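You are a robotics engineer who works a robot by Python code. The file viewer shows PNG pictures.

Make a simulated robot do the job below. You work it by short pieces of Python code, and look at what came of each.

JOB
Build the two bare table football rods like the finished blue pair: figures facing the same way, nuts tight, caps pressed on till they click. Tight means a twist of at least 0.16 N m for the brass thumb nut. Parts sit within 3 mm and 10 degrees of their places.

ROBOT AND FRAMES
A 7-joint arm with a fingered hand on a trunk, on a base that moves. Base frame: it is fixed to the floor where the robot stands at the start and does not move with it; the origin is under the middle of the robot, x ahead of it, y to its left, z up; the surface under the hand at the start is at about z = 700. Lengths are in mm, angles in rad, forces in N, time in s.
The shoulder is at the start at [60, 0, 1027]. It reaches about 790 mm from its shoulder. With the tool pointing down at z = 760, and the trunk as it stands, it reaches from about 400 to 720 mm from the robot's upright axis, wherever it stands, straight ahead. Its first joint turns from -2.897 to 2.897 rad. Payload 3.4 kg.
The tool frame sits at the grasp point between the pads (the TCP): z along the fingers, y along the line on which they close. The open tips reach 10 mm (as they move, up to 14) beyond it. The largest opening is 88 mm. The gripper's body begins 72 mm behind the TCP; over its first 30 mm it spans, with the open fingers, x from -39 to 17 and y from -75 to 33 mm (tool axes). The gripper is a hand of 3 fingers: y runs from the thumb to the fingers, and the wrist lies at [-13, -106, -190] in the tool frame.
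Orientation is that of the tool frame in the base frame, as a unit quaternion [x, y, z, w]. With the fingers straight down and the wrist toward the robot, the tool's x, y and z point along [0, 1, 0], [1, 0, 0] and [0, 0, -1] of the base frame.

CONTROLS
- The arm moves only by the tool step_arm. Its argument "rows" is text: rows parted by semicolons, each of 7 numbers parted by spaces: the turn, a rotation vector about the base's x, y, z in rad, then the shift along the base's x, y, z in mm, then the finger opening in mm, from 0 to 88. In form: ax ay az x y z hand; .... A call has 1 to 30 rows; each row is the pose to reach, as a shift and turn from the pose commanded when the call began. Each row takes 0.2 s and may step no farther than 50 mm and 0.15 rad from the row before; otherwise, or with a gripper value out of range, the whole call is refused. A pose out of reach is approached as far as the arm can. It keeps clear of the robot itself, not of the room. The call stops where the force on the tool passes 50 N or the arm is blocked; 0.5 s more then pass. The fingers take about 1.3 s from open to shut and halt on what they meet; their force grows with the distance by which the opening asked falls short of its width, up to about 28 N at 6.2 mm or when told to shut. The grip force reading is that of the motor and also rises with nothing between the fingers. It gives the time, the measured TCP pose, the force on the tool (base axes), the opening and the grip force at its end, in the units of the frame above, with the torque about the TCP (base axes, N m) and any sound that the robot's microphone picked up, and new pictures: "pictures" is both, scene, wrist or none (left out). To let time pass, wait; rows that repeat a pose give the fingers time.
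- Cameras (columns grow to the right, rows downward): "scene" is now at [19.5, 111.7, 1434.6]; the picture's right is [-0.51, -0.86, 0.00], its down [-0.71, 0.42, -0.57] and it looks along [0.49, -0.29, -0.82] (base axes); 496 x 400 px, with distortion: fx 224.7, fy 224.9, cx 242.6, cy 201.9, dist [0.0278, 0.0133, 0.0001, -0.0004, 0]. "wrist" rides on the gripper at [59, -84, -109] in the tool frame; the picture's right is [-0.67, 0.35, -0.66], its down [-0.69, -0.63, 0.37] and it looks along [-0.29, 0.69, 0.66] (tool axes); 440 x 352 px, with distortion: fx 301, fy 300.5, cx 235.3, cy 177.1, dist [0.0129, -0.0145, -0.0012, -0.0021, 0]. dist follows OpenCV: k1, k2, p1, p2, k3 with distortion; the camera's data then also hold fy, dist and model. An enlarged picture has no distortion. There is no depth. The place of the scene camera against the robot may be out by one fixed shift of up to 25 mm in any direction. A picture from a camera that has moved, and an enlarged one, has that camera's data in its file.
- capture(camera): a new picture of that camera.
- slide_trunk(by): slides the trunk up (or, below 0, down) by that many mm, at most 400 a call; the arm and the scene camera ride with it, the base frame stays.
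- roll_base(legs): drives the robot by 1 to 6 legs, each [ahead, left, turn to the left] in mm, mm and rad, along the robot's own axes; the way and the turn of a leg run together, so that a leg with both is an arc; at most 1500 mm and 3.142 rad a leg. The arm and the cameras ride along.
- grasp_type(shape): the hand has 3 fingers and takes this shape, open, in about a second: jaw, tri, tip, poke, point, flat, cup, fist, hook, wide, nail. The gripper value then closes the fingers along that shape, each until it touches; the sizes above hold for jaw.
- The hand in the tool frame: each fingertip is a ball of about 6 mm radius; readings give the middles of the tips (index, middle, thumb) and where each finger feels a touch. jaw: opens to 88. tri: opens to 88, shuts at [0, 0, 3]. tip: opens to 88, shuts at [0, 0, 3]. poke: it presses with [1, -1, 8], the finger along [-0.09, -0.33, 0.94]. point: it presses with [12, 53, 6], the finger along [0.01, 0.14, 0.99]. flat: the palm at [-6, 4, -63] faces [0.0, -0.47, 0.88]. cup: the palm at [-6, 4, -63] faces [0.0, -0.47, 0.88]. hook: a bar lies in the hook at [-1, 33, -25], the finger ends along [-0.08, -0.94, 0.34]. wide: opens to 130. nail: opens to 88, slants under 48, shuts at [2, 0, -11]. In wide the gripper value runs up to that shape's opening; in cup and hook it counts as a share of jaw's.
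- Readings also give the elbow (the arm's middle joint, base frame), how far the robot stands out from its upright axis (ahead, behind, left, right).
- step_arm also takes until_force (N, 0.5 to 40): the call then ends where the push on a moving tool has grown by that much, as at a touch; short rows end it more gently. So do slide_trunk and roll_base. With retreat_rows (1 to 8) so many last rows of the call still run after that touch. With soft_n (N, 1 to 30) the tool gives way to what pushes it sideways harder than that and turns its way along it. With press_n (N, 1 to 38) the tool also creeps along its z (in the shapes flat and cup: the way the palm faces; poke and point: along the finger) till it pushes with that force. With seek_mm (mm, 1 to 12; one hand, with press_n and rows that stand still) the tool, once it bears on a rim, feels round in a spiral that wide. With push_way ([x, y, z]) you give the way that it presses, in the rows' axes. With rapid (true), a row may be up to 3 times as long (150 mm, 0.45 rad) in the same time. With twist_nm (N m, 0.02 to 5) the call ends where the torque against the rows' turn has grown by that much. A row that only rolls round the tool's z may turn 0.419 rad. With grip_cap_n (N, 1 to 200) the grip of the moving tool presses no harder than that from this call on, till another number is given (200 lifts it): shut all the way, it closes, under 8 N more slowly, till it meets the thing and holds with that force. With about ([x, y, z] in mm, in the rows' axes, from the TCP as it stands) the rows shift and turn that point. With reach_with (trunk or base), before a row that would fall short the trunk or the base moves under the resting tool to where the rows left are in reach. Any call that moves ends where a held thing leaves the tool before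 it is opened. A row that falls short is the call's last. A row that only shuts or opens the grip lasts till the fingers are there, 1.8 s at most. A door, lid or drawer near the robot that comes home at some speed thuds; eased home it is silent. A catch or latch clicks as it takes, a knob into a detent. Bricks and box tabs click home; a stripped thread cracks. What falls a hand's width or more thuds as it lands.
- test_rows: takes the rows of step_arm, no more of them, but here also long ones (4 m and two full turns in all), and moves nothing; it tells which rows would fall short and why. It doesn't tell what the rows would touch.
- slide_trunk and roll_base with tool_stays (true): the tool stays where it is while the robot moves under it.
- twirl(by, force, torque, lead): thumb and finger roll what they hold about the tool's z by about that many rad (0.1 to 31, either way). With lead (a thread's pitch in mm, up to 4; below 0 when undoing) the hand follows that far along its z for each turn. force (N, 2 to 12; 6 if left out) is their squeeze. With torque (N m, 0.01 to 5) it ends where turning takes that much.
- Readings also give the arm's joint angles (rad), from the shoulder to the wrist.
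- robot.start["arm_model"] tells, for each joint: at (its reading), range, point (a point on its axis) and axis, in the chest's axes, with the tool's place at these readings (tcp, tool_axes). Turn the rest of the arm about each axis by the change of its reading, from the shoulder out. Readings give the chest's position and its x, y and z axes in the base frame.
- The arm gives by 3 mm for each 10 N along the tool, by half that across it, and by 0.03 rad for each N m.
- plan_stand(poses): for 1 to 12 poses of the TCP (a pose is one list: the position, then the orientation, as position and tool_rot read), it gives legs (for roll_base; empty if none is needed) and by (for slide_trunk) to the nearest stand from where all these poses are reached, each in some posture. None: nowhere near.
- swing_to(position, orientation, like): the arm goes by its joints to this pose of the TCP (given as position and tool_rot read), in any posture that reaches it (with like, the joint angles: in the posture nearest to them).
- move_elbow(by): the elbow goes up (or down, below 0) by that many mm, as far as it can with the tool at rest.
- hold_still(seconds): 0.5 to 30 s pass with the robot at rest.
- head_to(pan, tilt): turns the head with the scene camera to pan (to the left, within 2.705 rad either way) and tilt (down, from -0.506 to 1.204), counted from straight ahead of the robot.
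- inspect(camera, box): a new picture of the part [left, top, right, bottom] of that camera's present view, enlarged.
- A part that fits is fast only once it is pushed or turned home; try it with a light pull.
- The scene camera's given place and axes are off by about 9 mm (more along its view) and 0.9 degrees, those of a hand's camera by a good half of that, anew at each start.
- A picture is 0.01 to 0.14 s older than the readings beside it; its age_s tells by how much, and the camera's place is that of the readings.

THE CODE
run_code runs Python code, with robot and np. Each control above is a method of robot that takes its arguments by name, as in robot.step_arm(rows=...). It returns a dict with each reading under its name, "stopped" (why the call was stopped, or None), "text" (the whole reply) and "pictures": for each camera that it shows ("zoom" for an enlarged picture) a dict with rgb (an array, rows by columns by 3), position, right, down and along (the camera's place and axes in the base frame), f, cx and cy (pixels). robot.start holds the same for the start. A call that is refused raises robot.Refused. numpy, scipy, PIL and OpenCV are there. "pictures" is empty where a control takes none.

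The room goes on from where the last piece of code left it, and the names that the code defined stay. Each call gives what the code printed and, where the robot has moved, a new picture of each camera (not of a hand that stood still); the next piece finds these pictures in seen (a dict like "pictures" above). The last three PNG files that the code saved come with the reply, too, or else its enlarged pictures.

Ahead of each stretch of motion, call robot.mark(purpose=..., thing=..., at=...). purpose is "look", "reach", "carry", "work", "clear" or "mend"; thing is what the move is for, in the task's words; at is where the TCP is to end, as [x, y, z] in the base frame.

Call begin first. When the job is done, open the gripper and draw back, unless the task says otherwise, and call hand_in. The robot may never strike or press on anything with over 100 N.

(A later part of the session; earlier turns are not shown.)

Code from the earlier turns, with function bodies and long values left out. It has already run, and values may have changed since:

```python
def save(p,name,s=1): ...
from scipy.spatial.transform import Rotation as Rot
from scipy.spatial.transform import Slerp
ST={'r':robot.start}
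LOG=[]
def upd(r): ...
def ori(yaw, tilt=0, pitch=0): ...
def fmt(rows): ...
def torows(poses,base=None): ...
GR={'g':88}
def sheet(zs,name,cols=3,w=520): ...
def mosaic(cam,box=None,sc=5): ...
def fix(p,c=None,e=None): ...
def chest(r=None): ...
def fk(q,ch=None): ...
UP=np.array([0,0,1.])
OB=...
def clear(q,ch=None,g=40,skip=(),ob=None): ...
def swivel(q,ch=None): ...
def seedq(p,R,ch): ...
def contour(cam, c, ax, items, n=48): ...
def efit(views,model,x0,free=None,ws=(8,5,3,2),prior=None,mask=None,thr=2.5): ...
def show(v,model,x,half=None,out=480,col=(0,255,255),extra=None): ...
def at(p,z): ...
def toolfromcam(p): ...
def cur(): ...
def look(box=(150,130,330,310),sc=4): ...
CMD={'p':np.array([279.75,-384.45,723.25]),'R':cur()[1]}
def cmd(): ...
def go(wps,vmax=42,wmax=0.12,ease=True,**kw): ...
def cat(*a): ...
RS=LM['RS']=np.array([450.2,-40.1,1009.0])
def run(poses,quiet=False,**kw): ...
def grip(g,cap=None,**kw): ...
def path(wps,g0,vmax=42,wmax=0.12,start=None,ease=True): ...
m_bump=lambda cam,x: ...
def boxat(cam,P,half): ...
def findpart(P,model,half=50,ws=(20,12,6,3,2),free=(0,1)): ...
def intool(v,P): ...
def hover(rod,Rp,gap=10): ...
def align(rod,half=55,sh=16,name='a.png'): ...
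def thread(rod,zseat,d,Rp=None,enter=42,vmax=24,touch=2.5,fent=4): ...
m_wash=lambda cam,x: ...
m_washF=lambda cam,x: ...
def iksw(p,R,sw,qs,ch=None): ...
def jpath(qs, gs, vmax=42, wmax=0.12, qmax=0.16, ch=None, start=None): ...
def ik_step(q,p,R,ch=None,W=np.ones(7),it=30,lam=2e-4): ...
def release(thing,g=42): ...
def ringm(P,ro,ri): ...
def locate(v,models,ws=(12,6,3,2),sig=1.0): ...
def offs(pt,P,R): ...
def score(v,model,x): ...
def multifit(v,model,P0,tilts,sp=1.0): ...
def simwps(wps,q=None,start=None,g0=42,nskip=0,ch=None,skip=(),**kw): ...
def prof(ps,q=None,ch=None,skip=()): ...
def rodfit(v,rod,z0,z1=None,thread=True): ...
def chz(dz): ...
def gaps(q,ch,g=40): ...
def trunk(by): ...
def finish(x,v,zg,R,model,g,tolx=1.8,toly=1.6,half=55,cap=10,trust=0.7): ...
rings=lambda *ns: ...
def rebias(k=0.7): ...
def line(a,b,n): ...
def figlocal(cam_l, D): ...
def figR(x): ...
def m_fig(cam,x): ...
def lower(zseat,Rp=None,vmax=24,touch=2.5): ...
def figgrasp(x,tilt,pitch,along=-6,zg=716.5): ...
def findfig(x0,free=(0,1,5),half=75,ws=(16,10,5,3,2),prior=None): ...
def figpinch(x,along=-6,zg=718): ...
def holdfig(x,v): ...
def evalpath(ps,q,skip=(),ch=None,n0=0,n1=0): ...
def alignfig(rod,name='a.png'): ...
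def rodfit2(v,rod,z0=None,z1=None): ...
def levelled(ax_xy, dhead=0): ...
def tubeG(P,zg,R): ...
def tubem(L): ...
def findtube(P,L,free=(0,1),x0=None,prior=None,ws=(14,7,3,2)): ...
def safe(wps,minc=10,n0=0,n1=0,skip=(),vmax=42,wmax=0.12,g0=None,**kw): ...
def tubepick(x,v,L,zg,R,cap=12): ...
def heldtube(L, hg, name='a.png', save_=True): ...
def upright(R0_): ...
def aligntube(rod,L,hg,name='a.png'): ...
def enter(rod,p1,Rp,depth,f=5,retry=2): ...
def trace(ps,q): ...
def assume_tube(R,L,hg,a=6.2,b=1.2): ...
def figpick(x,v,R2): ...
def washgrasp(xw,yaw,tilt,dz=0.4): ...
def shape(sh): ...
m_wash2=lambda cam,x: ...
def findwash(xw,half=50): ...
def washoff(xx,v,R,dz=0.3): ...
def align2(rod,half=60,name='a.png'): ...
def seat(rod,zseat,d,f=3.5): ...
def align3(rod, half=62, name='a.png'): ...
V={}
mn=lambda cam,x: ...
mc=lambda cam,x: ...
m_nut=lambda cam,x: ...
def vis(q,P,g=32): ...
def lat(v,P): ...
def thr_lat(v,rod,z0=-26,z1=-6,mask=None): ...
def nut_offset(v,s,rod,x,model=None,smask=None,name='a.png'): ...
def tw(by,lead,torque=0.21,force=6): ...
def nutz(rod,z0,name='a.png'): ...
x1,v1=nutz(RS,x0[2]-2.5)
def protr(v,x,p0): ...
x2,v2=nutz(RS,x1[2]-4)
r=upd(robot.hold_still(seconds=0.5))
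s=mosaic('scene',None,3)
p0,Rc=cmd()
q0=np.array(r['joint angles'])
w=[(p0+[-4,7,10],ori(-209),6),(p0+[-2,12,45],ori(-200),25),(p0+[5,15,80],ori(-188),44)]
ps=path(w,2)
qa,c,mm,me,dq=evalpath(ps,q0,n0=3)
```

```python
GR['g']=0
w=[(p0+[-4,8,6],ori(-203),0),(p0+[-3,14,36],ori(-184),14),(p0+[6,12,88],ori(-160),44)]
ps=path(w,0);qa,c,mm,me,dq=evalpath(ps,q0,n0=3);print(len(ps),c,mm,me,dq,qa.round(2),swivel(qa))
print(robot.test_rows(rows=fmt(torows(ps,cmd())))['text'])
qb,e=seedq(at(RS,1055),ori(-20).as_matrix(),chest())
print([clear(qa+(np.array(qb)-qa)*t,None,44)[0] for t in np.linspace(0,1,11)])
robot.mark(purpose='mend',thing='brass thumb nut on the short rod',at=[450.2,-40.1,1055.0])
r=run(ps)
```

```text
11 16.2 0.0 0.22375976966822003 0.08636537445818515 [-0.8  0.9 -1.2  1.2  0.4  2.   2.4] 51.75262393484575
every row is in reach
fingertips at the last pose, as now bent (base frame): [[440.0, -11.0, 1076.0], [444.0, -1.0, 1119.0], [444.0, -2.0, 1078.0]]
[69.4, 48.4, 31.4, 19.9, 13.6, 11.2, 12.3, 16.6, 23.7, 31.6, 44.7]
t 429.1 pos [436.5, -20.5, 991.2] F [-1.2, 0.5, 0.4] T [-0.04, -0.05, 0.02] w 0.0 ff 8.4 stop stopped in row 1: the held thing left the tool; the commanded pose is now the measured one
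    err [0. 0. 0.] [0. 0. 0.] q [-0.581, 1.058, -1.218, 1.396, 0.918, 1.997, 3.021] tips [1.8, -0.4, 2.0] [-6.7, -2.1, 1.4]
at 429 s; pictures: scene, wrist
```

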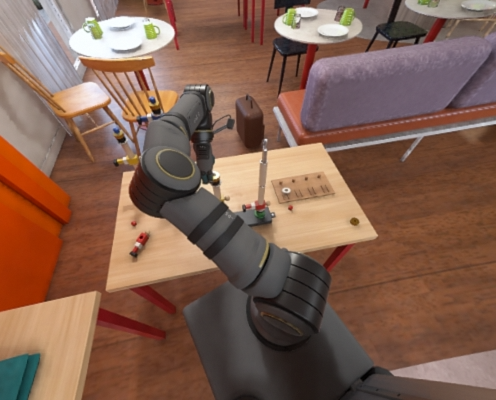

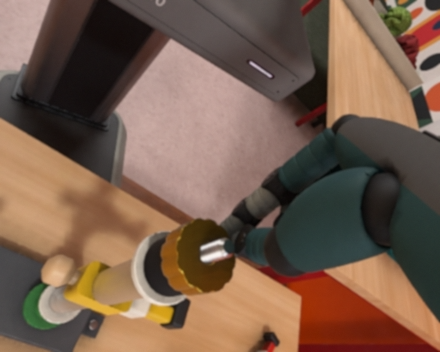

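```python
p0,Rc=cmd();q0=np.array(ST['r']['joint angles'])
w=[(p0+[-4,8,6],ori(-203),4),(p0+[-3,14,38],ori(-184),16),(p0+[8,8,108],ori(-158),44)]
ps=path(w,2);qa,c,mm,me,dq=evalpath(ps,q0,n0=3);print(len(ps),c,mm,me,dq,qa.round(2),swivel(qa))
r=run(ps)
if not r['stopped']:
    qa=np.array(r['joint angles'])
    for y2,z in ((-20,1055),(-20,1065),(-10,1065),(0,1065)):
        qb,e=seedq(at(RS,z),ori(y2).as_matrix(),chest())
        print(y2,z,np.round(qb,2),[clear(qa+(np.array(qb)-qa)*t,None,44)[:2] for t in np.linspace(0,1,11)])
```

```text
11 16.5 0.0 3.7859466349019146 0.08819555722268424 [-0.7  0.8 -1.1  1.2  0.3  2.   2.4] 43.12608088518335
t 431.8 pos [447.0, -12.1, 1099.3] F [-0.2, 0.3, -0.1] T [0.01, -0.02, -0.01] w 42.2 ff 0.1 stop None
    err [ 2.5 -0.1 -0.5] [ 0.1  0.1 -0.2] q [-0.651, 0.777, -1.012, 1.176, 0.236, 2.016, 2.429] tips [-0.2, 27.9, 2.4] [-0.3, -28.3, 2.0]
-20 1055 [ 0.1 -0.1  0.   2.2 -0.4  0.5  0.6] [(85.9, 'RS'), (65.3, 'RS'), (54.2, 'RS'), (46.2, 'RS'), (37.6, 'RS'), (31.7, 'RS'), (28.9, 'RS'), (29.5, 'RS'), (32.9, 'RS'), (38.2, 'RS'), (44.7, 'RS')]
-20 1065 [ 0.1 -0.1  0.   2.2 -0.4  0.5  0.6] [(85.9, 'RS'), (65.9, 'RS'), (54.6, 'RS'), (49.3, 'RS'), (41.8, 'RS'), (37.1, 'RS'), (35.6, 'RS'), (37.2, 'RS'), (41.1, 'RS'), (45.1, 'RS'), (53.6, 'RS')]
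-10 1065 [ 0.1 -0.1  0.   2.2 -0.1  0.4  0.1] [(85.9, 'RS'), (61.5, 'RS'), (44.9, 'RS'), (34.9, 'RS'), (29.3, 'RS'), (25.9, 'nutS'), (24.8, 'nutS'), (26.2, 'RS'), (31.6, 'RS'), (41.2, 'RS'), (53.6, 'RS')]
0 1065 [ 0.2 -0.1 -0.   2.2  0.2  0.5 -0.4] [(85.9, 'RS'), (57.9, 'RS'), (37.1, 'RS'), (23.2, 'RS'), (16.3, 'RS'), (12.2, 'RS'), (13.7, 'RS'), (20.2, 'RS'), (29.8, 'RS'), (41.2, 'RS'), (53.6, 'RS')]
at 432 s; pictures: scene, wrist
```

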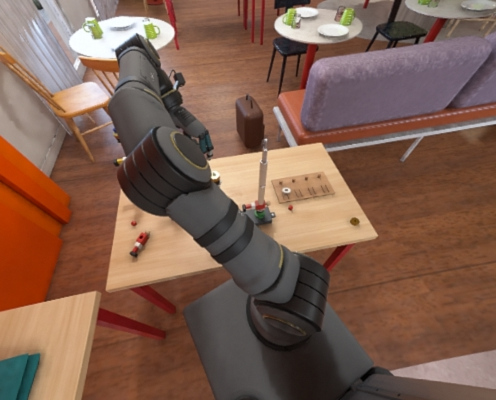

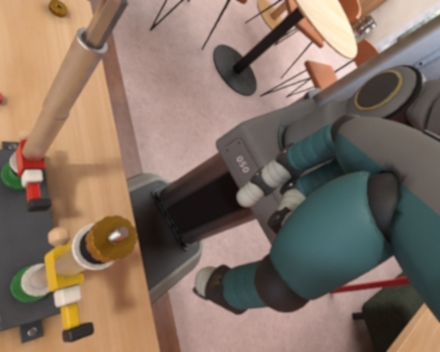

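```python
R2=ori(-20);qb,e=seedq(at(RS,1060),R2.as_matrix(),chest())
r=upd(robot.swing_to(position=[float(v) for v in at(RS,1060)],orientation=[float(v) for v in R2.as_quat()],like=[float(v) for v in qb]));print(r['text'])
CMD['p'],CMD['R']=at(RS,1060),R2;print(cur()[0]-CMD['p'],np.degrees((cur()[1]*R2.inv()).as_rotvec()))
x,v=findpart(at(RS,993.5),m_nut,55,ws=(14,8,4,2));d=offs(toolfromcam(v)[0],at(x,989),R2)
save(show(v,m_nut,x,out=600,half=200),'a.png')
```

```text
t: 434.1
position: [451.5, -39.1, 1058.8]
tool_rot: [0.818, 0.575, 0.0, 0.002]
force: [0.5, 0.6, -1.0]
wrist_torque: [0.01, -0.01, -0.01]
width: 42.8
finger_force: 0.1
shape: tip
fingertips: [[-0.2, 27.9, 2.4], [-7.1, -3.8, -40.2], [-0.3, -28.3, 2.0]]
joint angles: [0.052, -0.129, -0.002, 2.218, -0.408, 0.459, 0.602]
elbow: [60.9, -1.0, 1373.3]
trunk travel left (down, up): [-584.0, 6.0]
robot x, y, heading: [0.3, -2.5, -0.004]
stands out: [496.0, 245.0, 237.0, 237.0]
chest position: [-1.8, -0.1, 1110.2]
chest axes: [[1.0, 0.0, 0.0005], [0.0, 1.0, -0.0005], [-0.0005, 0.0005, 1.0]]
head pan, tilt: [-0.536, 0.97]
[ 0.9  0.6 -0.1] [-0.2 -0.1  0.2]
found [451.4 -41.  993.5] shift [ 1.2 -0.9  0. ] (0.72, 124, 138)
part - pinch: across -0.9 along 1.0 height -69.5
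at 434 s; pictures: scene, wrist, a.png
```

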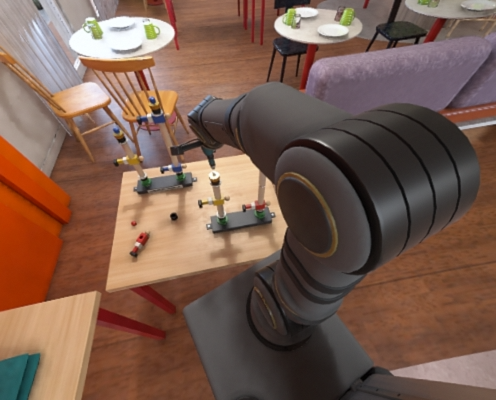

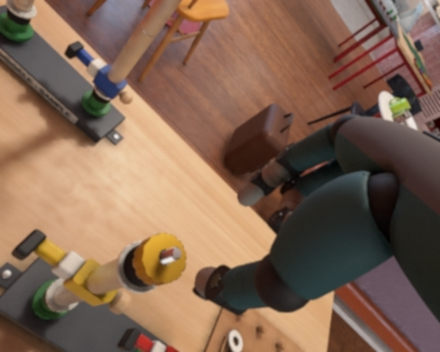

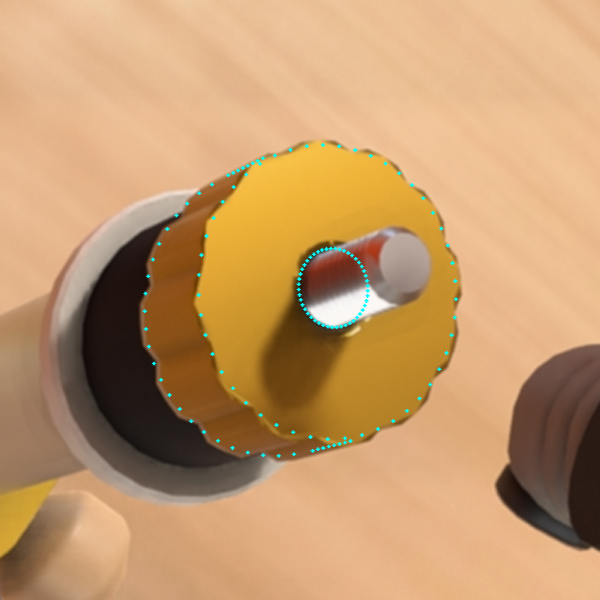

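```python
s=mosaic('scene',boxat('scene',at(RS,990),41),6)
def m_top(cam,y):
    c=np.array([y[0],y[1],0.])
    return cat(contour(cam,c+[0,0,y[2]],UP,[('c',15.6,0,'all'),('c',15.8,-12,'front'),('s',15.9,-10,-2)]),contour(cam,c+[0,0,y[3]],UP,[('c',18,0,'front'),('c',18,-3,'front')]),contour(cam,c+[0,0,y[4]],UP,[('c',2.8,0,'all')]))
y,e=efit([s],m_top,[*RS[:2],994,963.5,1009],ws=(8,4,2),prior=lambda y:(y[:2]-RS[:2])/0.1);print(y,e,'nut-washer',y[2]-y[3],'tip-nut',y[4]-y[2]);ims=[show(s,m_top,y,half=120,out=520)]
yy,e=efit([v],m_top,[*x[:2],994,963.5,1009],ws=(8,4,2),prior=lambda y:(y[:2]-x[:2])/0.1);print(yy,e,'nut-washer',yy[2]-yy[3],'tip-nut',yy[4]-yy[2]);ims.append(show(v,m_top,yy,half=220,out=520))
for k,P in (('mS',[795,156,0]),('mT',[745,15,0])):
    # locate the model's nut on its own axis
    im=V[k];cam=fix(im)
    z0=993.5 if k=='mS' else 1083.5
    uv=np.array([np.asarray(im['rgb']).shape[1]/2,np.asarray(im['rgb']).shape[0]/2])
    best=None
    for dx in (-4,0,4):
      for dy in (-4,0,4):
        md=lambda cam,y:cat(contour(cam,np.array([y[0],y[1],y[2]]),UP,[('c',15.6,0,'front'),('c',15.8,-12,'front'),('s',15.9,-10,-2)]),contour(cam,np.array([y[0],y[1],y[3]]),UP,[('c',18,0,'front'),('c',18,-3,'front')]))
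        y0=[P[0]+dx,P[1]+dy,z0,z0-30]
        y,e=efit([im],md,y0,ws=(10,5,2),prior=lambda y:np.array([(y[3]-z0+30)/0.1]));sc=score(im,md,y)
        if best is None or sc>best[0]: best=(sc,y,e)
    print(k,best[1],best[2],'nut-washer',best[1][2]-best[1][3]);ims.append(show(im,md,best[1],half=120,out=520))
sheet(ims,'a.png',cols=2,w=600)
```

```text
[ 450.2  -40.1  994.8  965.  1009. ] (0.3, 176, 191) nut-washer 29.828098835162677 tip-nut 14.161664961494466
[ 450.   -39.3  997.3  969.  1011.5] (0.58, 175, 191) nut-washer 28.36458152923558 tip-nut 14.162313613357924
mS [802.9 157.  990.3 963.5] (0.25, 110, 117) nut-washer 26.770462844011035
mT [ 747.9   14.5 1084.1 1053.5] (0.27, 108, 117) nut-washer 30.627501181627622
at 434 s; pictures: a.png
```

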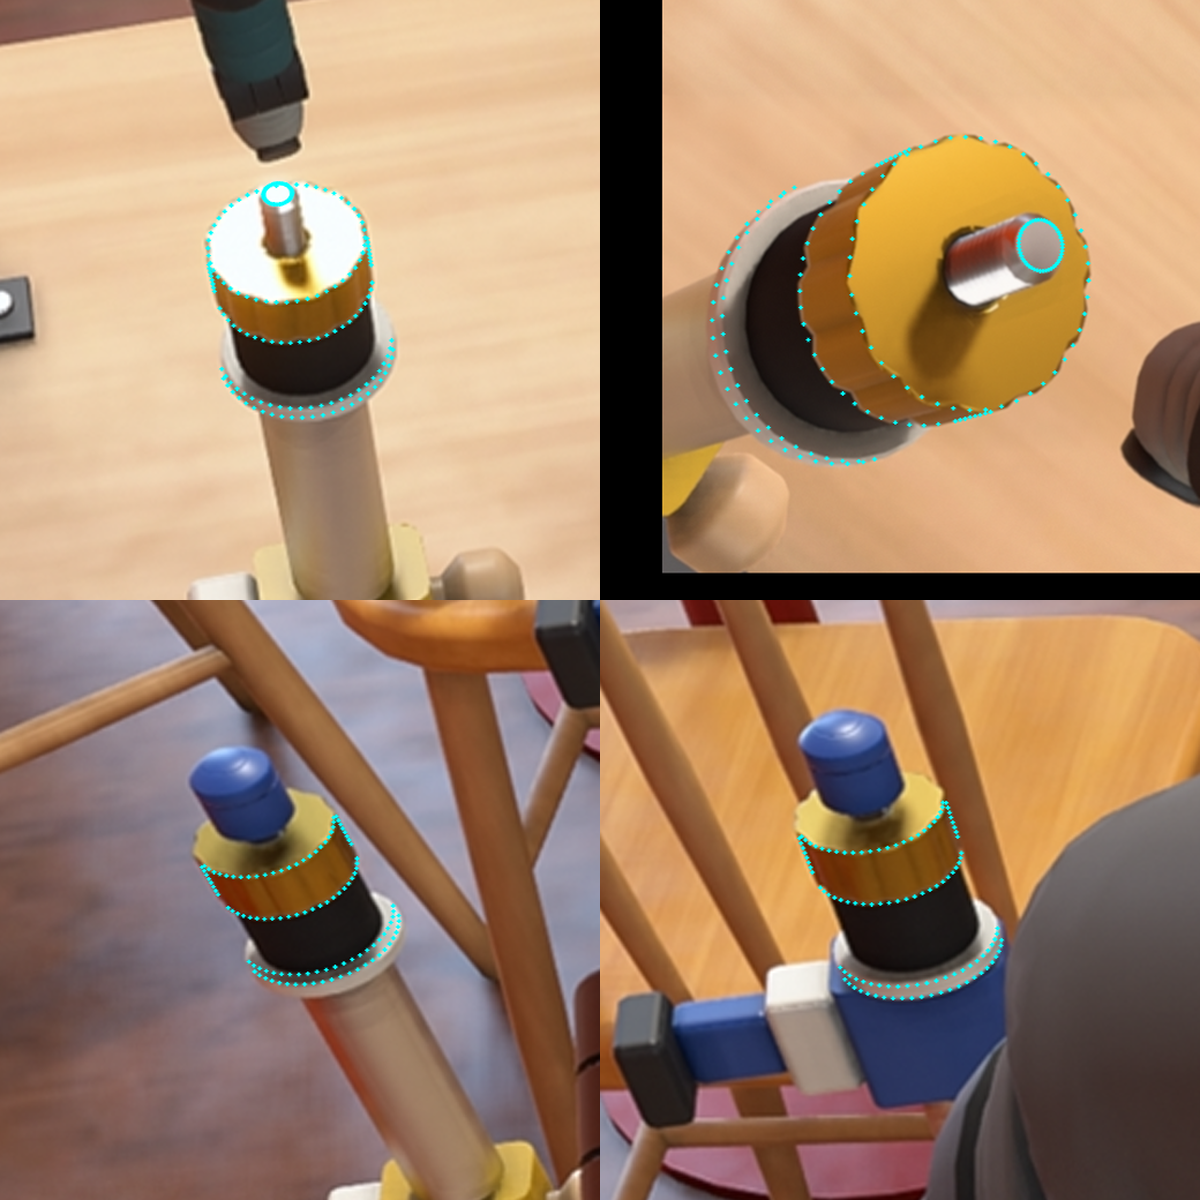

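```python
Pg=np.array([450.9,-40.6,992.3])
robot.mark(purpose='reach',thing='brass thumb nut on the short rod',at=[float(v) for v in Pg])
r=go([(at(Pg,1005),R2,42)],vmax=20)
r=go([(Pg,R2,42)],vmax=4.5,ease=False,until_force=3)
x,v=findpart(at(RS,995.5),m_nut,60,ws=(14,8,4,2),free=(0,1,2));d=offs(toolfromcam(v)[0],at(x,x[2]-5.5),R2);print(intool(v,x[:3]))
save(show(v,m_nut,x,out=600,half=260),'a.png')
```

```text
t 435.5 pos [453.1, -40.2, 1005.1] F [1.2, -0.1, -0.8] T [0.01, -0.02, 0.01] w 42.1 ff 0.0 stop None
    err [2.  0.3 0.5] [-0.1 -0.1 -0. ] q [0.093, -0.012, 0.037, 2.293, -0.651, 0.293, 0.866] tips [0.8, 27.5, 3.4] [-0.3, -28.3, 2.0]
t 436.6 pos [450.2, -39.9, 992.3] F [-1.0, -0.3, 0.5] T [-0.01, -0.02, 0.0] w 42.1 ff 0.1 stop None
    err [-1.   1.1  0.5] [-0.  -0.1 -0.1] q [0.093, 0.014, 0.037, 2.314, -0.766, 0.257, 0.986] tips [0.8, 27.5, 3.4] [-0.3, -28.3, 2.0]
found [449.  -38.6 997.2] shift [-1.2  1.5  1.7] (0.59, 100, 139)
part - pinch: across 0.3 along -0.8 height 0.9
[ 0.3 -0.7 -3.8]
at 437 s; pictures: scene, wrist, a.png
```

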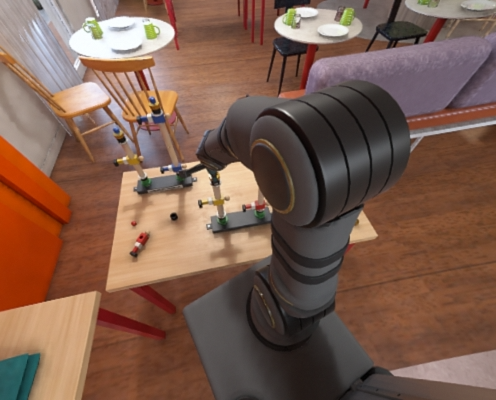

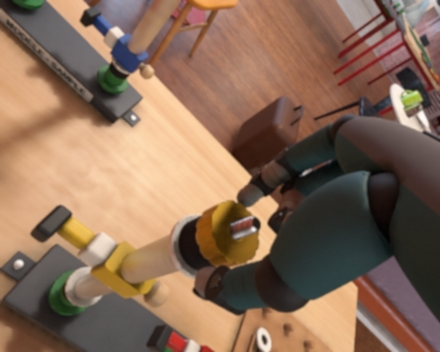

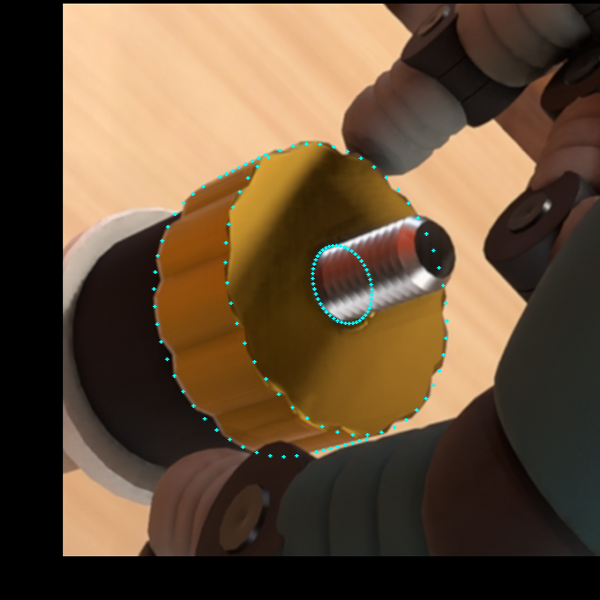

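```python
robot.mark(purpose='work',thing='brass thumb nut on the short rod',at=[float(v) for v in Pg])
r=grip(0,cap=20);T0=np.array(r['wrist_torque']);print(r['text'])
def twist(n,step=0.04,nm=0.22,lead=1.5):
    p,Rc=cmd();ps=[(p+[0,0,-lead*step*k/6.283],Rot.from_rotvec([0,0,-step*k])*Rc,0) for k in range(1,n+1)]
    r=run(ps,twist_nm=nm);print(r['text']);print('turned',np.degrees((cur()[1]*Rc.inv()).as_rotvec()));return r
if np.linalg.norm(r['force'])<6: r=twist(25)
```

```text
t 439.0 pos [450.7, -39.8, 991.9] F [0.4, 1.1, -0.2] T [-0.02, -0.03, 0.07] w 24.1 ff 19.9 stop None
    ['mean force: [0.32, 0.5, 0.05]', 'touch: [[-0.3, 15.7, 3.1], -, [-0.1, -16.8, 1.9]]']
    err [-0.4  1.2  0.2] [-0.1 -0.1  0.1] q [0.093, 0.016, 0.037, 2.313, -0.763, 0.255, 0.981] tips [-0.1, 17.7, 3.0] [-1.3, -20.6, 2.3]
t: 439.0
position: [450.7, -39.8, 991.9]
tool_rot: [0.819, 0.574, 0.0, 0.001]
force: [0.4, 1.1, -0.2]
mean force: [0.32, 0.5, 0.05]
wrist_torque: [-0.02, -0.03, 0.07]
width: 24.1
finger_force: 19.9
shape: tip
fingertips: [[-0.1, 17.7, 3.0], [-7.2, -2.7, -48.5], [-1.3, -20.6, 2.3]]
touch: [[-0.3, 15.7, 3.1], -, [-0.1, -16.8, 1.9]]
joint angles: [0.093, 0.016, 0.037, 2.313, -0.763, 0.255, 0.981]
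elbow: [96.9, -0.5, 1369.5]
joints allow a turn about the tool's z of: [3.316, 0.0]
trunk travel left (down, up): [-584.0, 6.0]
robot x, y, heading: [0.3, -2.5, -0.004]
stands out: [491.0, 245.0, 238.0, 237.0]
chest position: [-1.6, 0.1, 1110.2]
chest axes: [[1.0, 0.0, 0.0003], [0.0, 1.0, -0.0007], [-0.0003, 0.0007, 1.0]]
head pan, tilt: [-0.536, 0.97]
t 444.5 pos [458.7, -39.4, 993.1] F [21.2, -1.6, -0.6] T [-0.02, -0.02, 0.06] w 20.0 ff 20.0 stop stopped in row 20: the torque grew by the amount asked; the commanded pose is now the measured one
    ['touch: [[5.1, 5.9, 1.8], -, -]']
    err [0. 0. 0.] [0. 0. 0.] q [-0.051, 0.166, 0.089, 2.126, -0.918, 0.801, 1.831] tips [6.8, 8.0, 0.7] [14.0, 1.8, -4.9]
t: 444.5
position: [458.7, -39.4, 993.1]
tool_rot: [0.965, 0.261, 0.004, 0.002]
force: [21.2, -1.6, -0.6]
wrist_torque: [-0.02, -0.02, 0.06]
width: 20.0
finger_force: 20.0
shape: tip
fingertips: [[6.8, 8.0, 0.7], [-7.3, -1.8, -48.6], [14.0, 1.8, -4.9]]
touch: [[5.1, 5.9, 1.8], -, -]
joint angles: [-0.051, 0.166, 0.089, 2.126, -0.918, 0.801, 1.831]
elbow: [138.5, 8.4, 1362.8]
joints allow a turn about the tool's z of: [2.618, -0.698]
trunk travel left (down, up): [-584.0, 6.0]
robot x, y, heading: [0.6, -2.4, -0.004]
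stands out: [490.0, 245.0, 237.0, 237.0]
chest position: [3.5, 1.5, 1109.6]
chest axes: [[1.0, 0.0001, -0.0021], [-0.0001, 1.0, -0.0006], [0.0021, 0.0006, 1.0]]
head pan, tilt: [-0.536, 0.97]
stopped in row 20: the torque grew by the amount asked; the commanded pose is now the measured one
turned [  0.1  -0.5 -39.8]
at 444 s; pictures: scene, wrist
```

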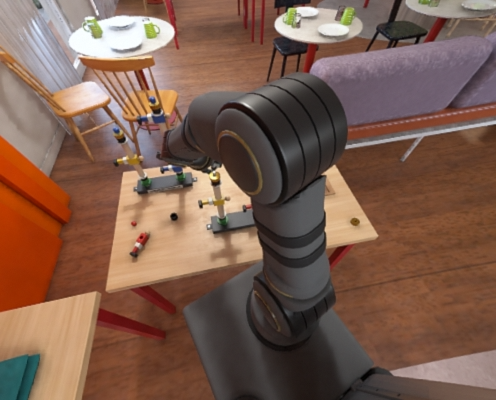

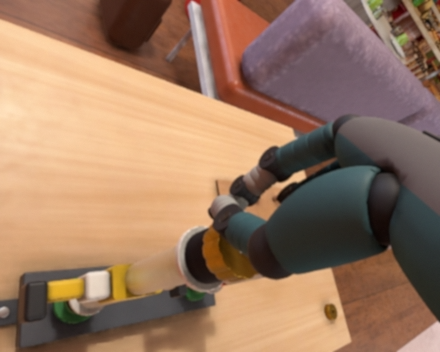

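```python
p,Rc=cmd()
robot.mark(purpose='mend',thing='brass thumb nut on the short rod',at=[450.9,-40.4,1040.0])
r=grip(46)
if np.linalg.norm(r['force'])<5:
    R2=ori(-30)
    r=go([(cur()[0]+[-2,0,18],Rc,46),(at(Pg,1045),R2,46)],vmax=20)
    shape('jaw');print(ST['r']['text'])
```

```text
t 446.8 pos [459.5, -38.7, 993.5] F [-0.6, 0.0, 0.9] T [-0.01, 0.0, 0.01] w 48.6 ff 0.1 stop None
    ['mean force: [6.08, -1.61, 0.01]']
    err [0.9 0.1 1.4] [ 0.  -0.4 -0. ] q [-0.051, 0.175, 0.089, 2.112, -0.918, 0.801, 1.829] tips [-0.4, 29.2, 3.2] [0.6, -31.1, 1.5]
t 449.2 pos [441.3, -42.5, 1044.9] F [0.3, -0.7, -0.3] T [-0.01, 0.01, -0.02] w 47.0 ff 0.0 stop None
    err [-9.1 -2.2 -0.4] [-0.4  0.1 -0.4] q [0.009, -0.112, 0.01, 2.251, -0.665, 0.525, 1.035] tips [-0.4, 29.2, 3.2] [-0.1, -30.6, 1.8]
jaw [[5.5, 50.4, 1.9], [-8.5, 44.6, 4.2], [-1.0, -49.8, 1.1]]
t: 450.1
position: [441.4, -42.4, 1044.9]
tool_rot: [0.868, 0.497, -0.002, 0.002]
force: [0.5, 0.2, 0.0]
wrist_torque: [-0.01, 0.0, 0.0]
width: 80.7
finger_force: 0.0
shape: jaw
fingertips: [[5.5, 50.4, 1.9], [-8.5, 44.6, 4.2], [-1.0, -49.8, 1.1]]
joint angles: [0.009, -0.11, 0.01, 2.25, -0.665, 0.525, 1.037]
elbow: [63.5, -0.7, 1374.9]
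trunk travel left (down, up): [-584.0, 6.0]
robot x, y, heading: [0.3, -2.5, -0.004]
stands out: [497.0, 245.0, 237.0, 237.0]
chest position: [-0.5, 1.3, 1109.8]
chest axes: [[1.0, 0.0, 0.0005], [0.0, 1.0, -0.0005], [-0.0005, 0.0005, 1.0]]
head pan, tilt: [-0.536, 0.97]
at 450 s; pictures: scene, wrist
```

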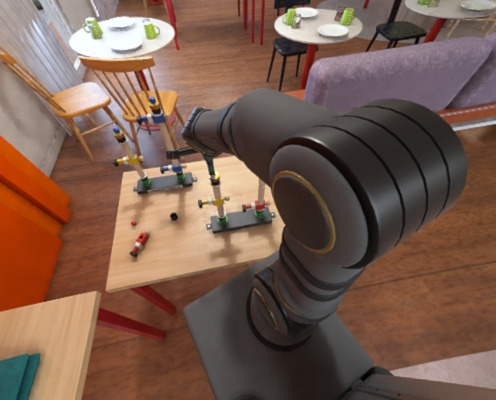

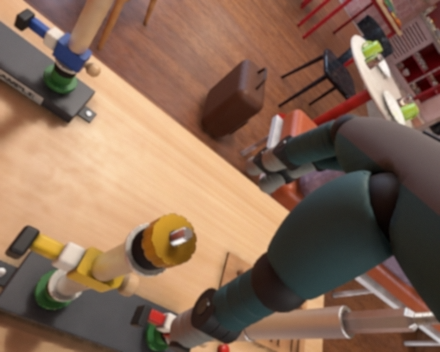

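```python
rebias(1.0)
CT=np.array([-1.0,-0.5,0])   # nut axis in the tool frame for the three-finger grip
x,v=findpart(at(RS,996),m_nut,55,ws=(14,8,4,2));print(intool(v,x[:3]))
Pg=at(np.array([450.5,-40.2,0])-R2.apply(CT),992.3)
robot.mark(purpose='reach',thing='brass thumb nut on the short rod',at=[float(v) for v in Pg])
r=go([(at(Pg,1020),R2,56),(at(Pg,1003),R2,46)],vmax=16)
x,v=findpart(at(RS,996),m_nut,60,ws=(14,8,4,2),free=(0,1,2));print(intool(v,x[:3]),ST['r']['fingertips'])
save(show(v,m_nut,x,out=600,half=260),'a.png')
```

```text
found [449.9 -39.7 996. ] shift [-0.3  0.4  0. ] (0.48, 128, 138)
[ 6.9  4.7 48.3]
t 451.8 pos [453.5, -38.5, 1003.6] F [-0.2, 0.5, -0.3] T [0.01, -0.01, 0.02] w 43.6 ff 0.2 stop None
    err [1.8 1.1 0.8] [-0.4  0.2 -0. ] q [0.017, 0.016, 0.031, 2.267, -0.86, 0.426, 1.255] tips [4.7, 28.1, 3.0] [0.3, -28.4, 3.5]
found [449.8 -38.5 997.2] shift [-0.4  1.6  1.2] (0.56, 93, 139)
[-1.6 -2.8  6.7] [[4.7, 28.1, 3.0], [-9.0, 29.6, 2.5], [0.3, -28.4, 3.5]]
at 452 s; pictures: scene, wrist, a.png
```

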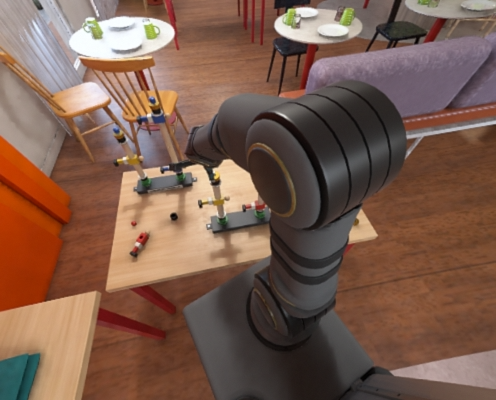

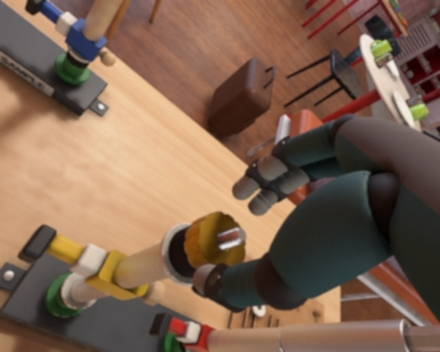

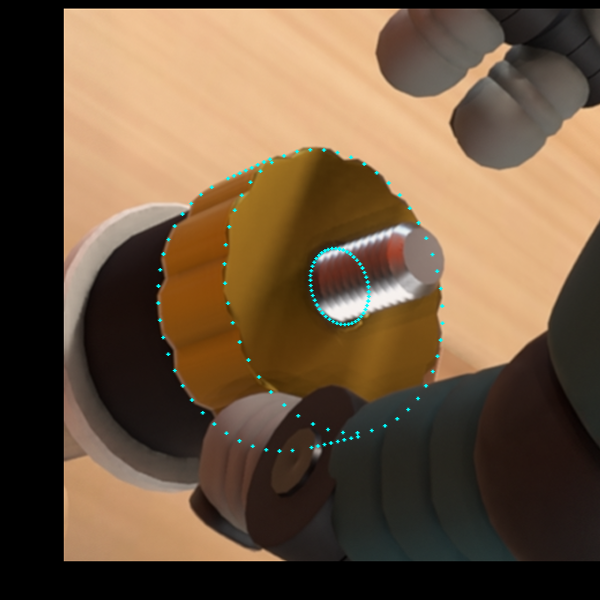

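```python
r=go([(Pg+[-0.4,-0.2,0],R2,46)],vmax=4.5,ease=False)
x,v=findpart(at(RS,996.5),m_nut,60,ws=(14,8,4,2),free=(0,1,2));ct=intool(v,x[:3]);print(ct)
if abs(ct[0]+1)<2 and abs(ct[1]+0.7)<2.5:
    robot.mark(purpose='work',thing='brass thumb nut on the short rod',at=[float(v) for v in Pg])
    r=grip(0,cap=16);print(r['text'])
v=look(boxat('wrist',cur()[0],70),4);save(v,'a.png')
```

```text
t 452.9 pos [453.8, -40.5, 993.2] F [0.2, 0.6, -0.4] T [0.01, 0.03, 0.03] w 45.5 ff 0.0 stop None
    err [ 2.2 -0.9  0.5] [-0.4  0.2 -0. ] q [0.016, 0.044, 0.026, 2.279, -0.934, 0.398, 1.332] tips [5.5, 29.1, 2.4] [-0.5, -29.5, 1.6]
found [449.6 -40.4 996.8] shift [-0.6 -0.3  0.3] (0.65, 93, 139)
[-1.2 -2.9 -4.3]
t 454.5 pos [453.7, -40.5, 993.0] F [0.0, -0.3, -0.3] T [0.0, -0.02, -0.01] w 25.0 ff 11.1 stop None
    ['mean force: [0.13, 0.12, 0.29]', 'touch: [[5.1, 11.7, 3.5], [-7.9, 12.3, 2.6], [-0.6, -17.8, 1.6]]']
    err [ 2.1 -0.8  0.3] [-0.4  0.2 -0. ] q [0.016, 0.044, 0.026, 2.279, -0.935, 0.398, 1.333] tips [5.6, 15.5, 2.5] [1.5, -22.2, 1.3]
t: 454.5
position: [453.7, -40.5, 993.0]
tool_rot: [0.866, 0.499, -0.003, 0.001]
force: [0.0, -0.3, -0.3]
mean force: [0.13, 0.12, 0.29]
wrist_torque: [0.0, -0.02, -0.01]
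width: 25.0
finger_force: 11.1
shape: jaw
fingertips: [[5.6, 15.5, 2.5], [-10.6, 14.9, 2.8], [1.5, -22.2, 1.3]]
touch: [[5.1, 11.7, 3.5], [-7.9, 12.3, 2.6], [-0.6, -17.8, 1.6]]
joint angles: [0.016, 0.044, 0.026, 2.279, -0.935, 0.398, 1.333]
elbow: [104.8, 1.8, 1370.1]
joints allow a turn about the tool's z of: [2.967, -0.175]
trunk travel left (down, up): [-584.0, 6.0]
robot x, y, heading: [0.3, -2.5, -0.004]
stands out: [493.0, 245.0, 237.0, 237.0]
chest position: [-0.4, 1.3, 1109.8]
chest axes: [[1.0, 0.0, 0.0005], [0.0, 1.0, -0.0005], [-0.0005, 0.0005, 1.0]]
head pan, tilt: [-0.536, 0.97]
at 455 s; pictures: scene, wrist, a.png
```

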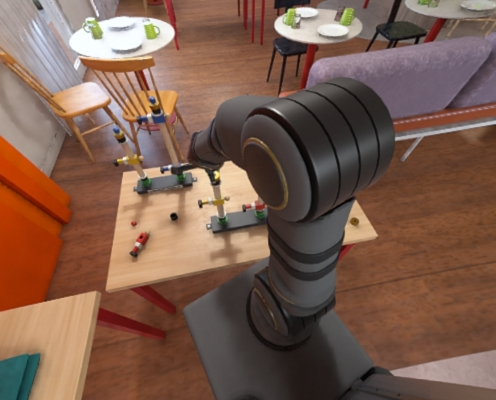

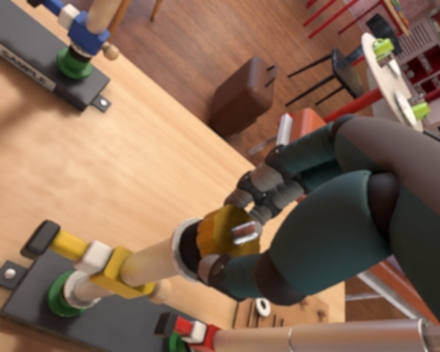

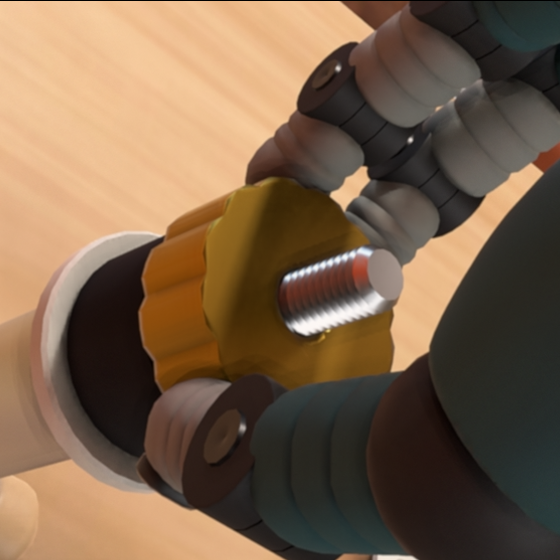

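```python
def twist(n,ct,step=0.03,nm=0.2,lead=1.5):
    p,Rc=cmd();c=p+Rc.apply(ct);ps=[]
    for k in range(1,n+1):
        Rk=Rot.from_rotvec([0,0,-step*k])*Rc;ps.append((c-Rk.apply(ct)+[0,0,-lead*step*k/6.283],Rk,0))
    e0=cur()[0]-p
    r=run(ps,twist_nm=nm);print(r['text']);print('turned',np.degrees((cur()[1]*Rc.inv()).as_rotvec()))
    return r
v_before=v
r=twist(14,np.array([-1.2,-2.4,0]))
v=look(boxat('wrist',cur()[0],70),4);sheet([v_before,v],'a.png',w=600)
```

```text
t 457.7 pos [454.0, -39.2, 992.8] F [2.6, 1.8, 1.1] T [-0.02, 0.03, 0.21] w 22.6 ff 16.4 stop stopped in row 10: the torque grew by the amount asked; the commanded pose is now the measured one
    ['touch: [[2.8, 11.7, 2.3], [-8.8, 12.5, 2.4], [0.4, -17.1, 1.7]]']
    err [0. 0. 0.] [0. 0. 0.] q [-0.038, 0.096, 0.047, 2.217, -0.962, 0.597, 1.611] tips [4.7, 13.3, 2.6] [-0.2, -22.0, 2.3]
t: 457.7
position: [454.0, -39.2, 992.8]
tool_rot: [0.921, 0.389, -0.001, 0.001]
force: [2.6, 1.8, 1.1]
wrist_torque: [-0.02, 0.03, 0.21]
width: 22.6
finger_force: 16.4
shape: jaw
fingertips: [[4.7, 13.3, 2.6], [-8.6, 16.5, 5.0], [-0.2, -22.0, 2.3]]
touch: [[2.8, 11.7, 2.3], [-8.8, 12.5, 2.4], [0.4, -17.1, 1.7]]
joint angles: [-0.038, 0.096, 0.047, 2.217, -0.962, 0.597, 1.611]
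elbow: [119.7, 1.5, 1367.4]
joints allow a turn about the tool's z of: [2.793, -0.349]
trunk travel left (down, up): [-584.0, 6.0]
robot x, y, heading: [0.3, -2.5, -0.004]
stands out: [491.0, 245.0, 237.0, 237.0]
chest position: [0.1, 1.4, 1109.8]
chest axes: [[1.0, -0.0001, 0.0], [0.0001, 1.0, -0.0006], [0.0, 0.0006, 1.0]]
head pan, tilt: [-0.536, 0.97]
stopped in row 10: the torque grew by the amount asked; the commanded pose is now the measured one
turned [ -0.2   0.1 -14.2]
at 458 s; pictures: scene, wrist, a.png
```

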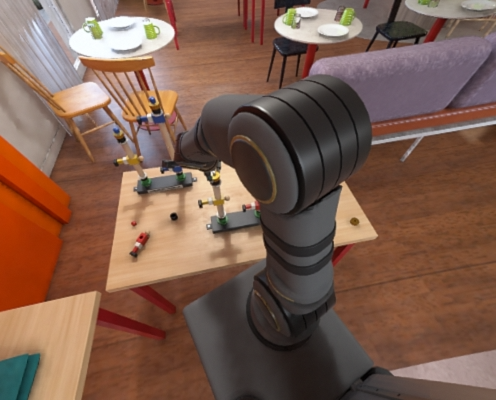

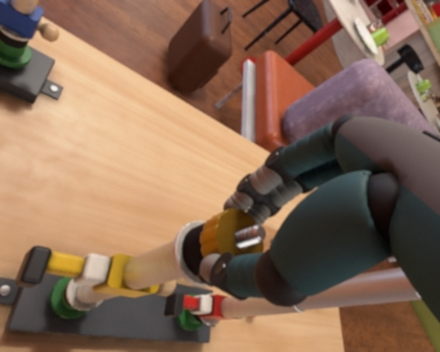

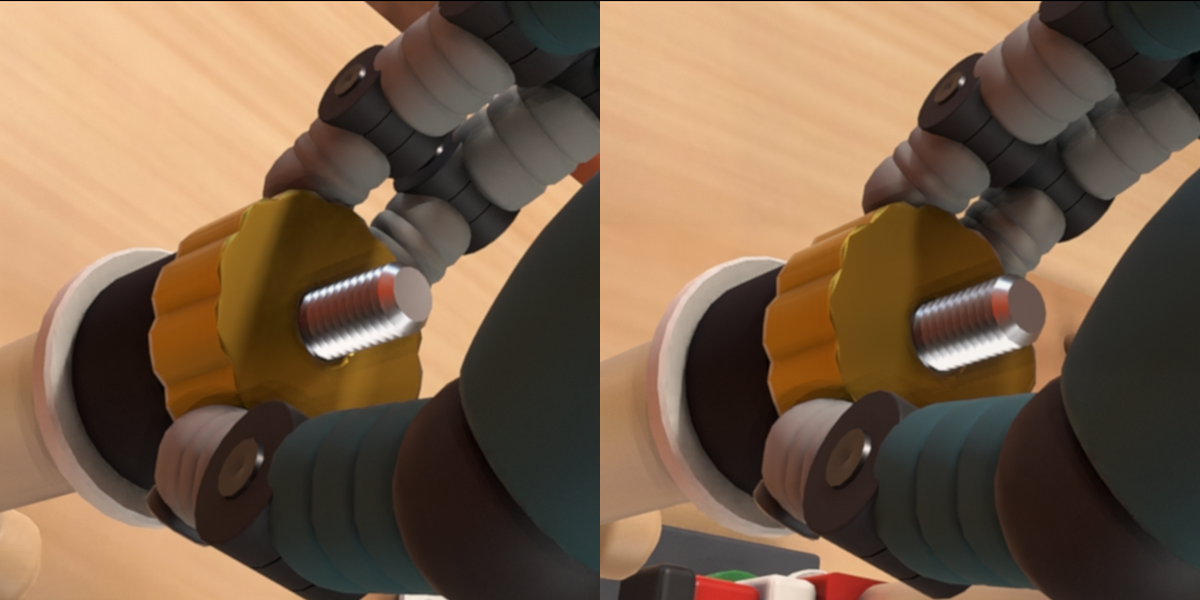

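```python
r=upd(robot.hold_still(seconds=0.5));print(r['wrist_torque'],r['force'],r['mean force'])
print([ (l['t'],l['wrist_torque'][2]) for l in LOG[-12:] if abs(l['finger_force'])<1])
```

```text
[-0.01, 0.0, 0.19] [2.7, -0.5, 0.5] [3.21, 0.1, 0.28]
[(431.8, -0.01), (435.5, 0.01), (436.6, 0.0), (446.8, 0.01), (449.2, -0.02), (451.8, 0.02), (452.9, 0.03)]
at 458 s; pictures: scene, wrist
```

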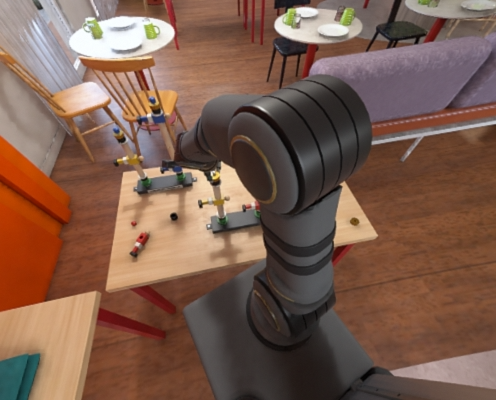

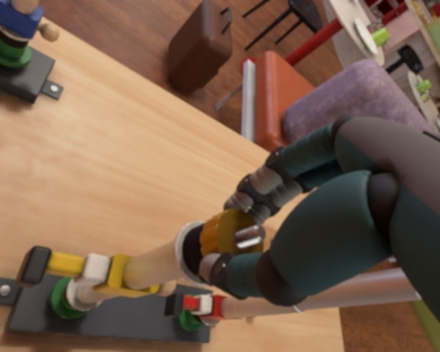

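```python
r=twist(7,np.array([-1.8,-2.8,0]),step=0.02,nm=0.06)
v=look(boxat('wrist',cur()[0],70),4);sheet([v_before,v],'a.png',w=600)
```

```text
t 459.8 pos [456.3, -38.0, 991.9] F [6.2, 0.7, 0.0] T [-0.01, 0.02, 0.12] w 22.9 ff 15.6 stop stopped in row 5: the torque grew by the amount asked; the commanded pose is now the measured one
    ['touch: [[2.8, 9.6, 1.7], [-8.6, 12.7, 3.5], [2.2, -16.0, 1.8]]']
    err [0. 0. 0.] [0. 0. 0.] q [-0.054, 0.119, 0.052, 2.192, -0.956, 0.653, 1.679] tips [3.6, 13.1, 2.2] [4.7, -19.6, 2.0]
t: 459.8
position: [456.3, -38.0, 991.9]
tool_rot: [0.935, 0.355, 0.0, 0.002]
force: [6.2, 0.7, 0.0]
wrist_torque: [-0.01, 0.02, 0.12]
width: 22.9
finger_force: 15.6
shape: jaw
fingertips: [[3.6, 13.1, 2.2], [-8.7, 16.2, 2.9], [4.7, -19.6, 2.0]]
touch: [[2.8, 9.6, 1.7], [-8.6, 12.7, 3.5], [2.2, -16.0, 1.8]]
joint angles: [-0.054, 0.119, 0.052, 2.192, -0.956, 0.653, 1.679]
elbow: [125.0, 5.3, 1366.6]
joints allow a turn about the tool's z of: [2.618, -0.524]
trunk travel left (down, up): [-584.0, 6.0]
robot x, y, heading: [0.3, -2.5, -0.004]
stands out: [491.0, 245.0, 238.0, 237.0]
chest position: [0.7, 0.9, 1110.6]
chest axes: [[1.0, 0.0, -0.0004], [0.0, 1.0, -0.0007], [0.0004, 0.0007, 1.0]]
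head pan, tilt: [-0.536, 0.97]
stopped in row 5: the torque grew by the amount asked; the commanded pose is now the measured one
turned [-0.  -0.1 -4.2]
at 460 s; pictures: scene, wrist, a.png
```

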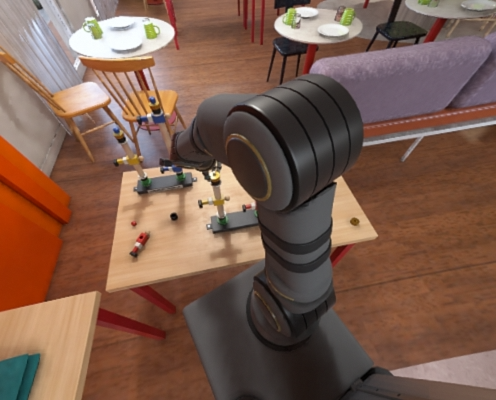

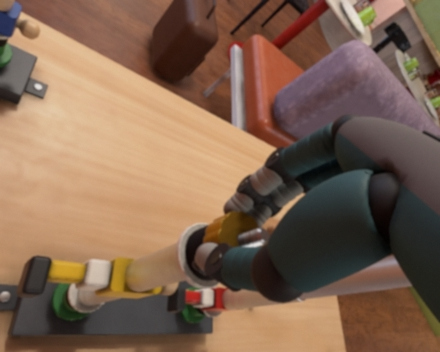

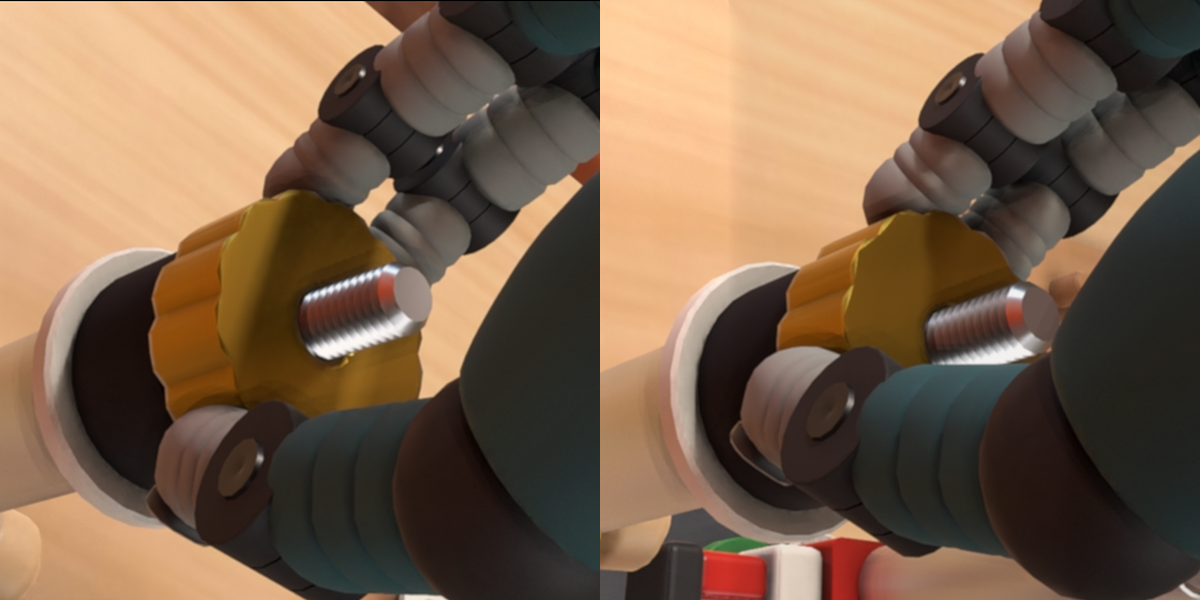

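```python
p,Rc=cmd()
robot.mark(purpose='clear',thing='brass thumb nut on the short rod',at=[float(v) for v in p+[0,0,50]])
r=grip(46)
# model cap: height of its lower rim over the nut
for k,P,zn in (('mT',[747.9,14.5],1084.1),('mS',[802.9,157.0],990.3)):
    md=lambda cam,y:contour(cam,np.array([P[0],P[1],zn+y[0]]),UP,[('c',y[2],0,'front'),('c',y[2],y[1],'back'),('s',y[2],2,y[1]-2)])
    y,e=efit([V[k]],md,[4,12.3,8.8],ws=(8,4,2));print(k,y,e)
    if k=='mT': i1=show(V[k],md,y,half=90)
    else: i2=show(V[k],md,y,half=90)
sheet([i1,i2],'a.png')
q0=np.array(ST['r']['joint angles']);p0,Rc=cur()
for y1 in (-20,-10,0,15):
    R1=ori(y1);P1=np.array([635.7,266.3,711.5]);sl=Slerp([0,1],Rot.concatenate([Rc,R1]))
    w=[(p0+[-2,0,30],Rc,44),(p0+[25,50,48],sl(0.2),44),(np.array([590,200,900.]),sl(0.8),34),(at(P1,760),R1,32),(P1,R1,32)]
    ps=path(w,46);q1,c,mm,me,dq=evalpath(ps,q0,n0=3)
    print('pick',y1,len(ps),c,'m %.2f e %.1f dq %.2f sw %.0f'%(mm,me,dq,swivel(q1)),q1.round(2).tolist())
    for y2 in (-30,-20):
        R2=ori(y2);P2=at(RS,1040);sl=Slerp([0,1],Rot.concatenate([R1,R2]))
        w=[(at(P1,750),R1,0),(np.array([560,150,970.]),sl(0.5),0),(P2+[25,45,12],sl(0.9),0),(P2,R2,0)]
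        ps=path(w,18,start=(P1,R1));ps=[(a,b,18) for a,b,c_ in ps];q2,c,mm,me,dq=evalpath(ps,q1,n1=3)
        print('    place',y2,len(ps),c,'m %.2f e %.1f dq %.2f sw %.0f'%(mm,me,dq,swivel(q2)),q2.round(2).tolist(),'vis',vis(q2,at(RS,1015)))
```

```text
t 461.9 pos [455.9, -38.1, 992.4] F [-0.2, 0.1, 0.5] T [0.02, -0.03, 0.02] w 44.6 ff 0.0 stop None
    ['mean force: [1.49, 0.2, 0.08]']
    err [-0.5  0.   0.2] [ 0. -0. -0.] q [-0.054, 0.119, 0.052, 2.19, -0.955, 0.654, 1.677] tips [5.2, 28.0, 4.7] [0.1, -30.1, 1.8]
mT [ 4.5 13.4  8.7] (0.22, 64, 67)
mS [ 4.8 12.4  8.8] (0.17, 64, 67)
pick -20 17 68.4 m 0.21 e 15.5 dq 0.43 sw -13 [-0.51, 1.81, 0.25, 0.25, -1.01, 0.79, 1.38]
    place -30 16 50.2 m 0.21 e 11.7 dq 0.40 sw 1 [0.12, -0.07, 0.12, 2.23, -0.66, 0.5, 1.04] vis (-2, 48)
    place -20 16 52.1 m 0.21 e 11.7 dq 0.42 sw 1 [0.19, -0.1, 0.13, 2.25, -0.44, 0.39, 0.65] vis (-6, 48)
pick -10 17 68.6 m 0.21 e 6.0 dq 0.29 sw -16 [-0.48, 1.81, 0.3, 0.26, -1.01, 0.69, 1.19]
    place -30 16 50.4 m 0.21 e 2.0 dq 0.31 sw 1 [0.11, -0.07, 0.12, 2.23, -0.66, 0.5, 1.04] vis (-2, 48)
    place -20 16 52.3 m 0.21 e 2.0 dq 0.31 sw 1 [0.2, -0.1, 0.14, 2.25, -0.44, 0.39, 0.65] vis (-6, 48)
pick 0 17 68.0 m 0.31 e 0.0 dq 0.20 sw -20 [-0.42, 1.75, 0.33, 0.38, -1.03, 0.57, 1.03]
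    place -30 16 50.6 m 0.33 e 0.0 dq 0.19 sw 1 [0.12, -0.08, 0.12, 2.23, -0.66, 0.5, 1.04] vis (-2, 48)
    place -20 16 52.4 m 0.31 e 0.0 dq 0.20 sw 1 [0.23, -0.1, 0.17, 2.25, -0.43, 0.39, 0.64] vis (-6, 48)
pick 15 17 62.4 m 0.38 e 0.0 dq 0.20 sw -26 [-0.31, 1.68, 0.42, 0.55, -1.02, 0.39, 0.73]
    place -30 16 50.9 m 0.33 e 0.0 dq 0.18 sw 1 [0.13, -0.08, 0.13, 2.23, -0.66, 0.5, 1.04] vis (-2, 48)
    place -20 16 52.7 m 0.31 e 0.0 dq 0.18 sw 1 [0.28, -0.1, 0.22, 2.25, -0.42, 0.39, 0.63] vis (-6, 48)
at 462 s; pictures: scene, wrist, a.png
```

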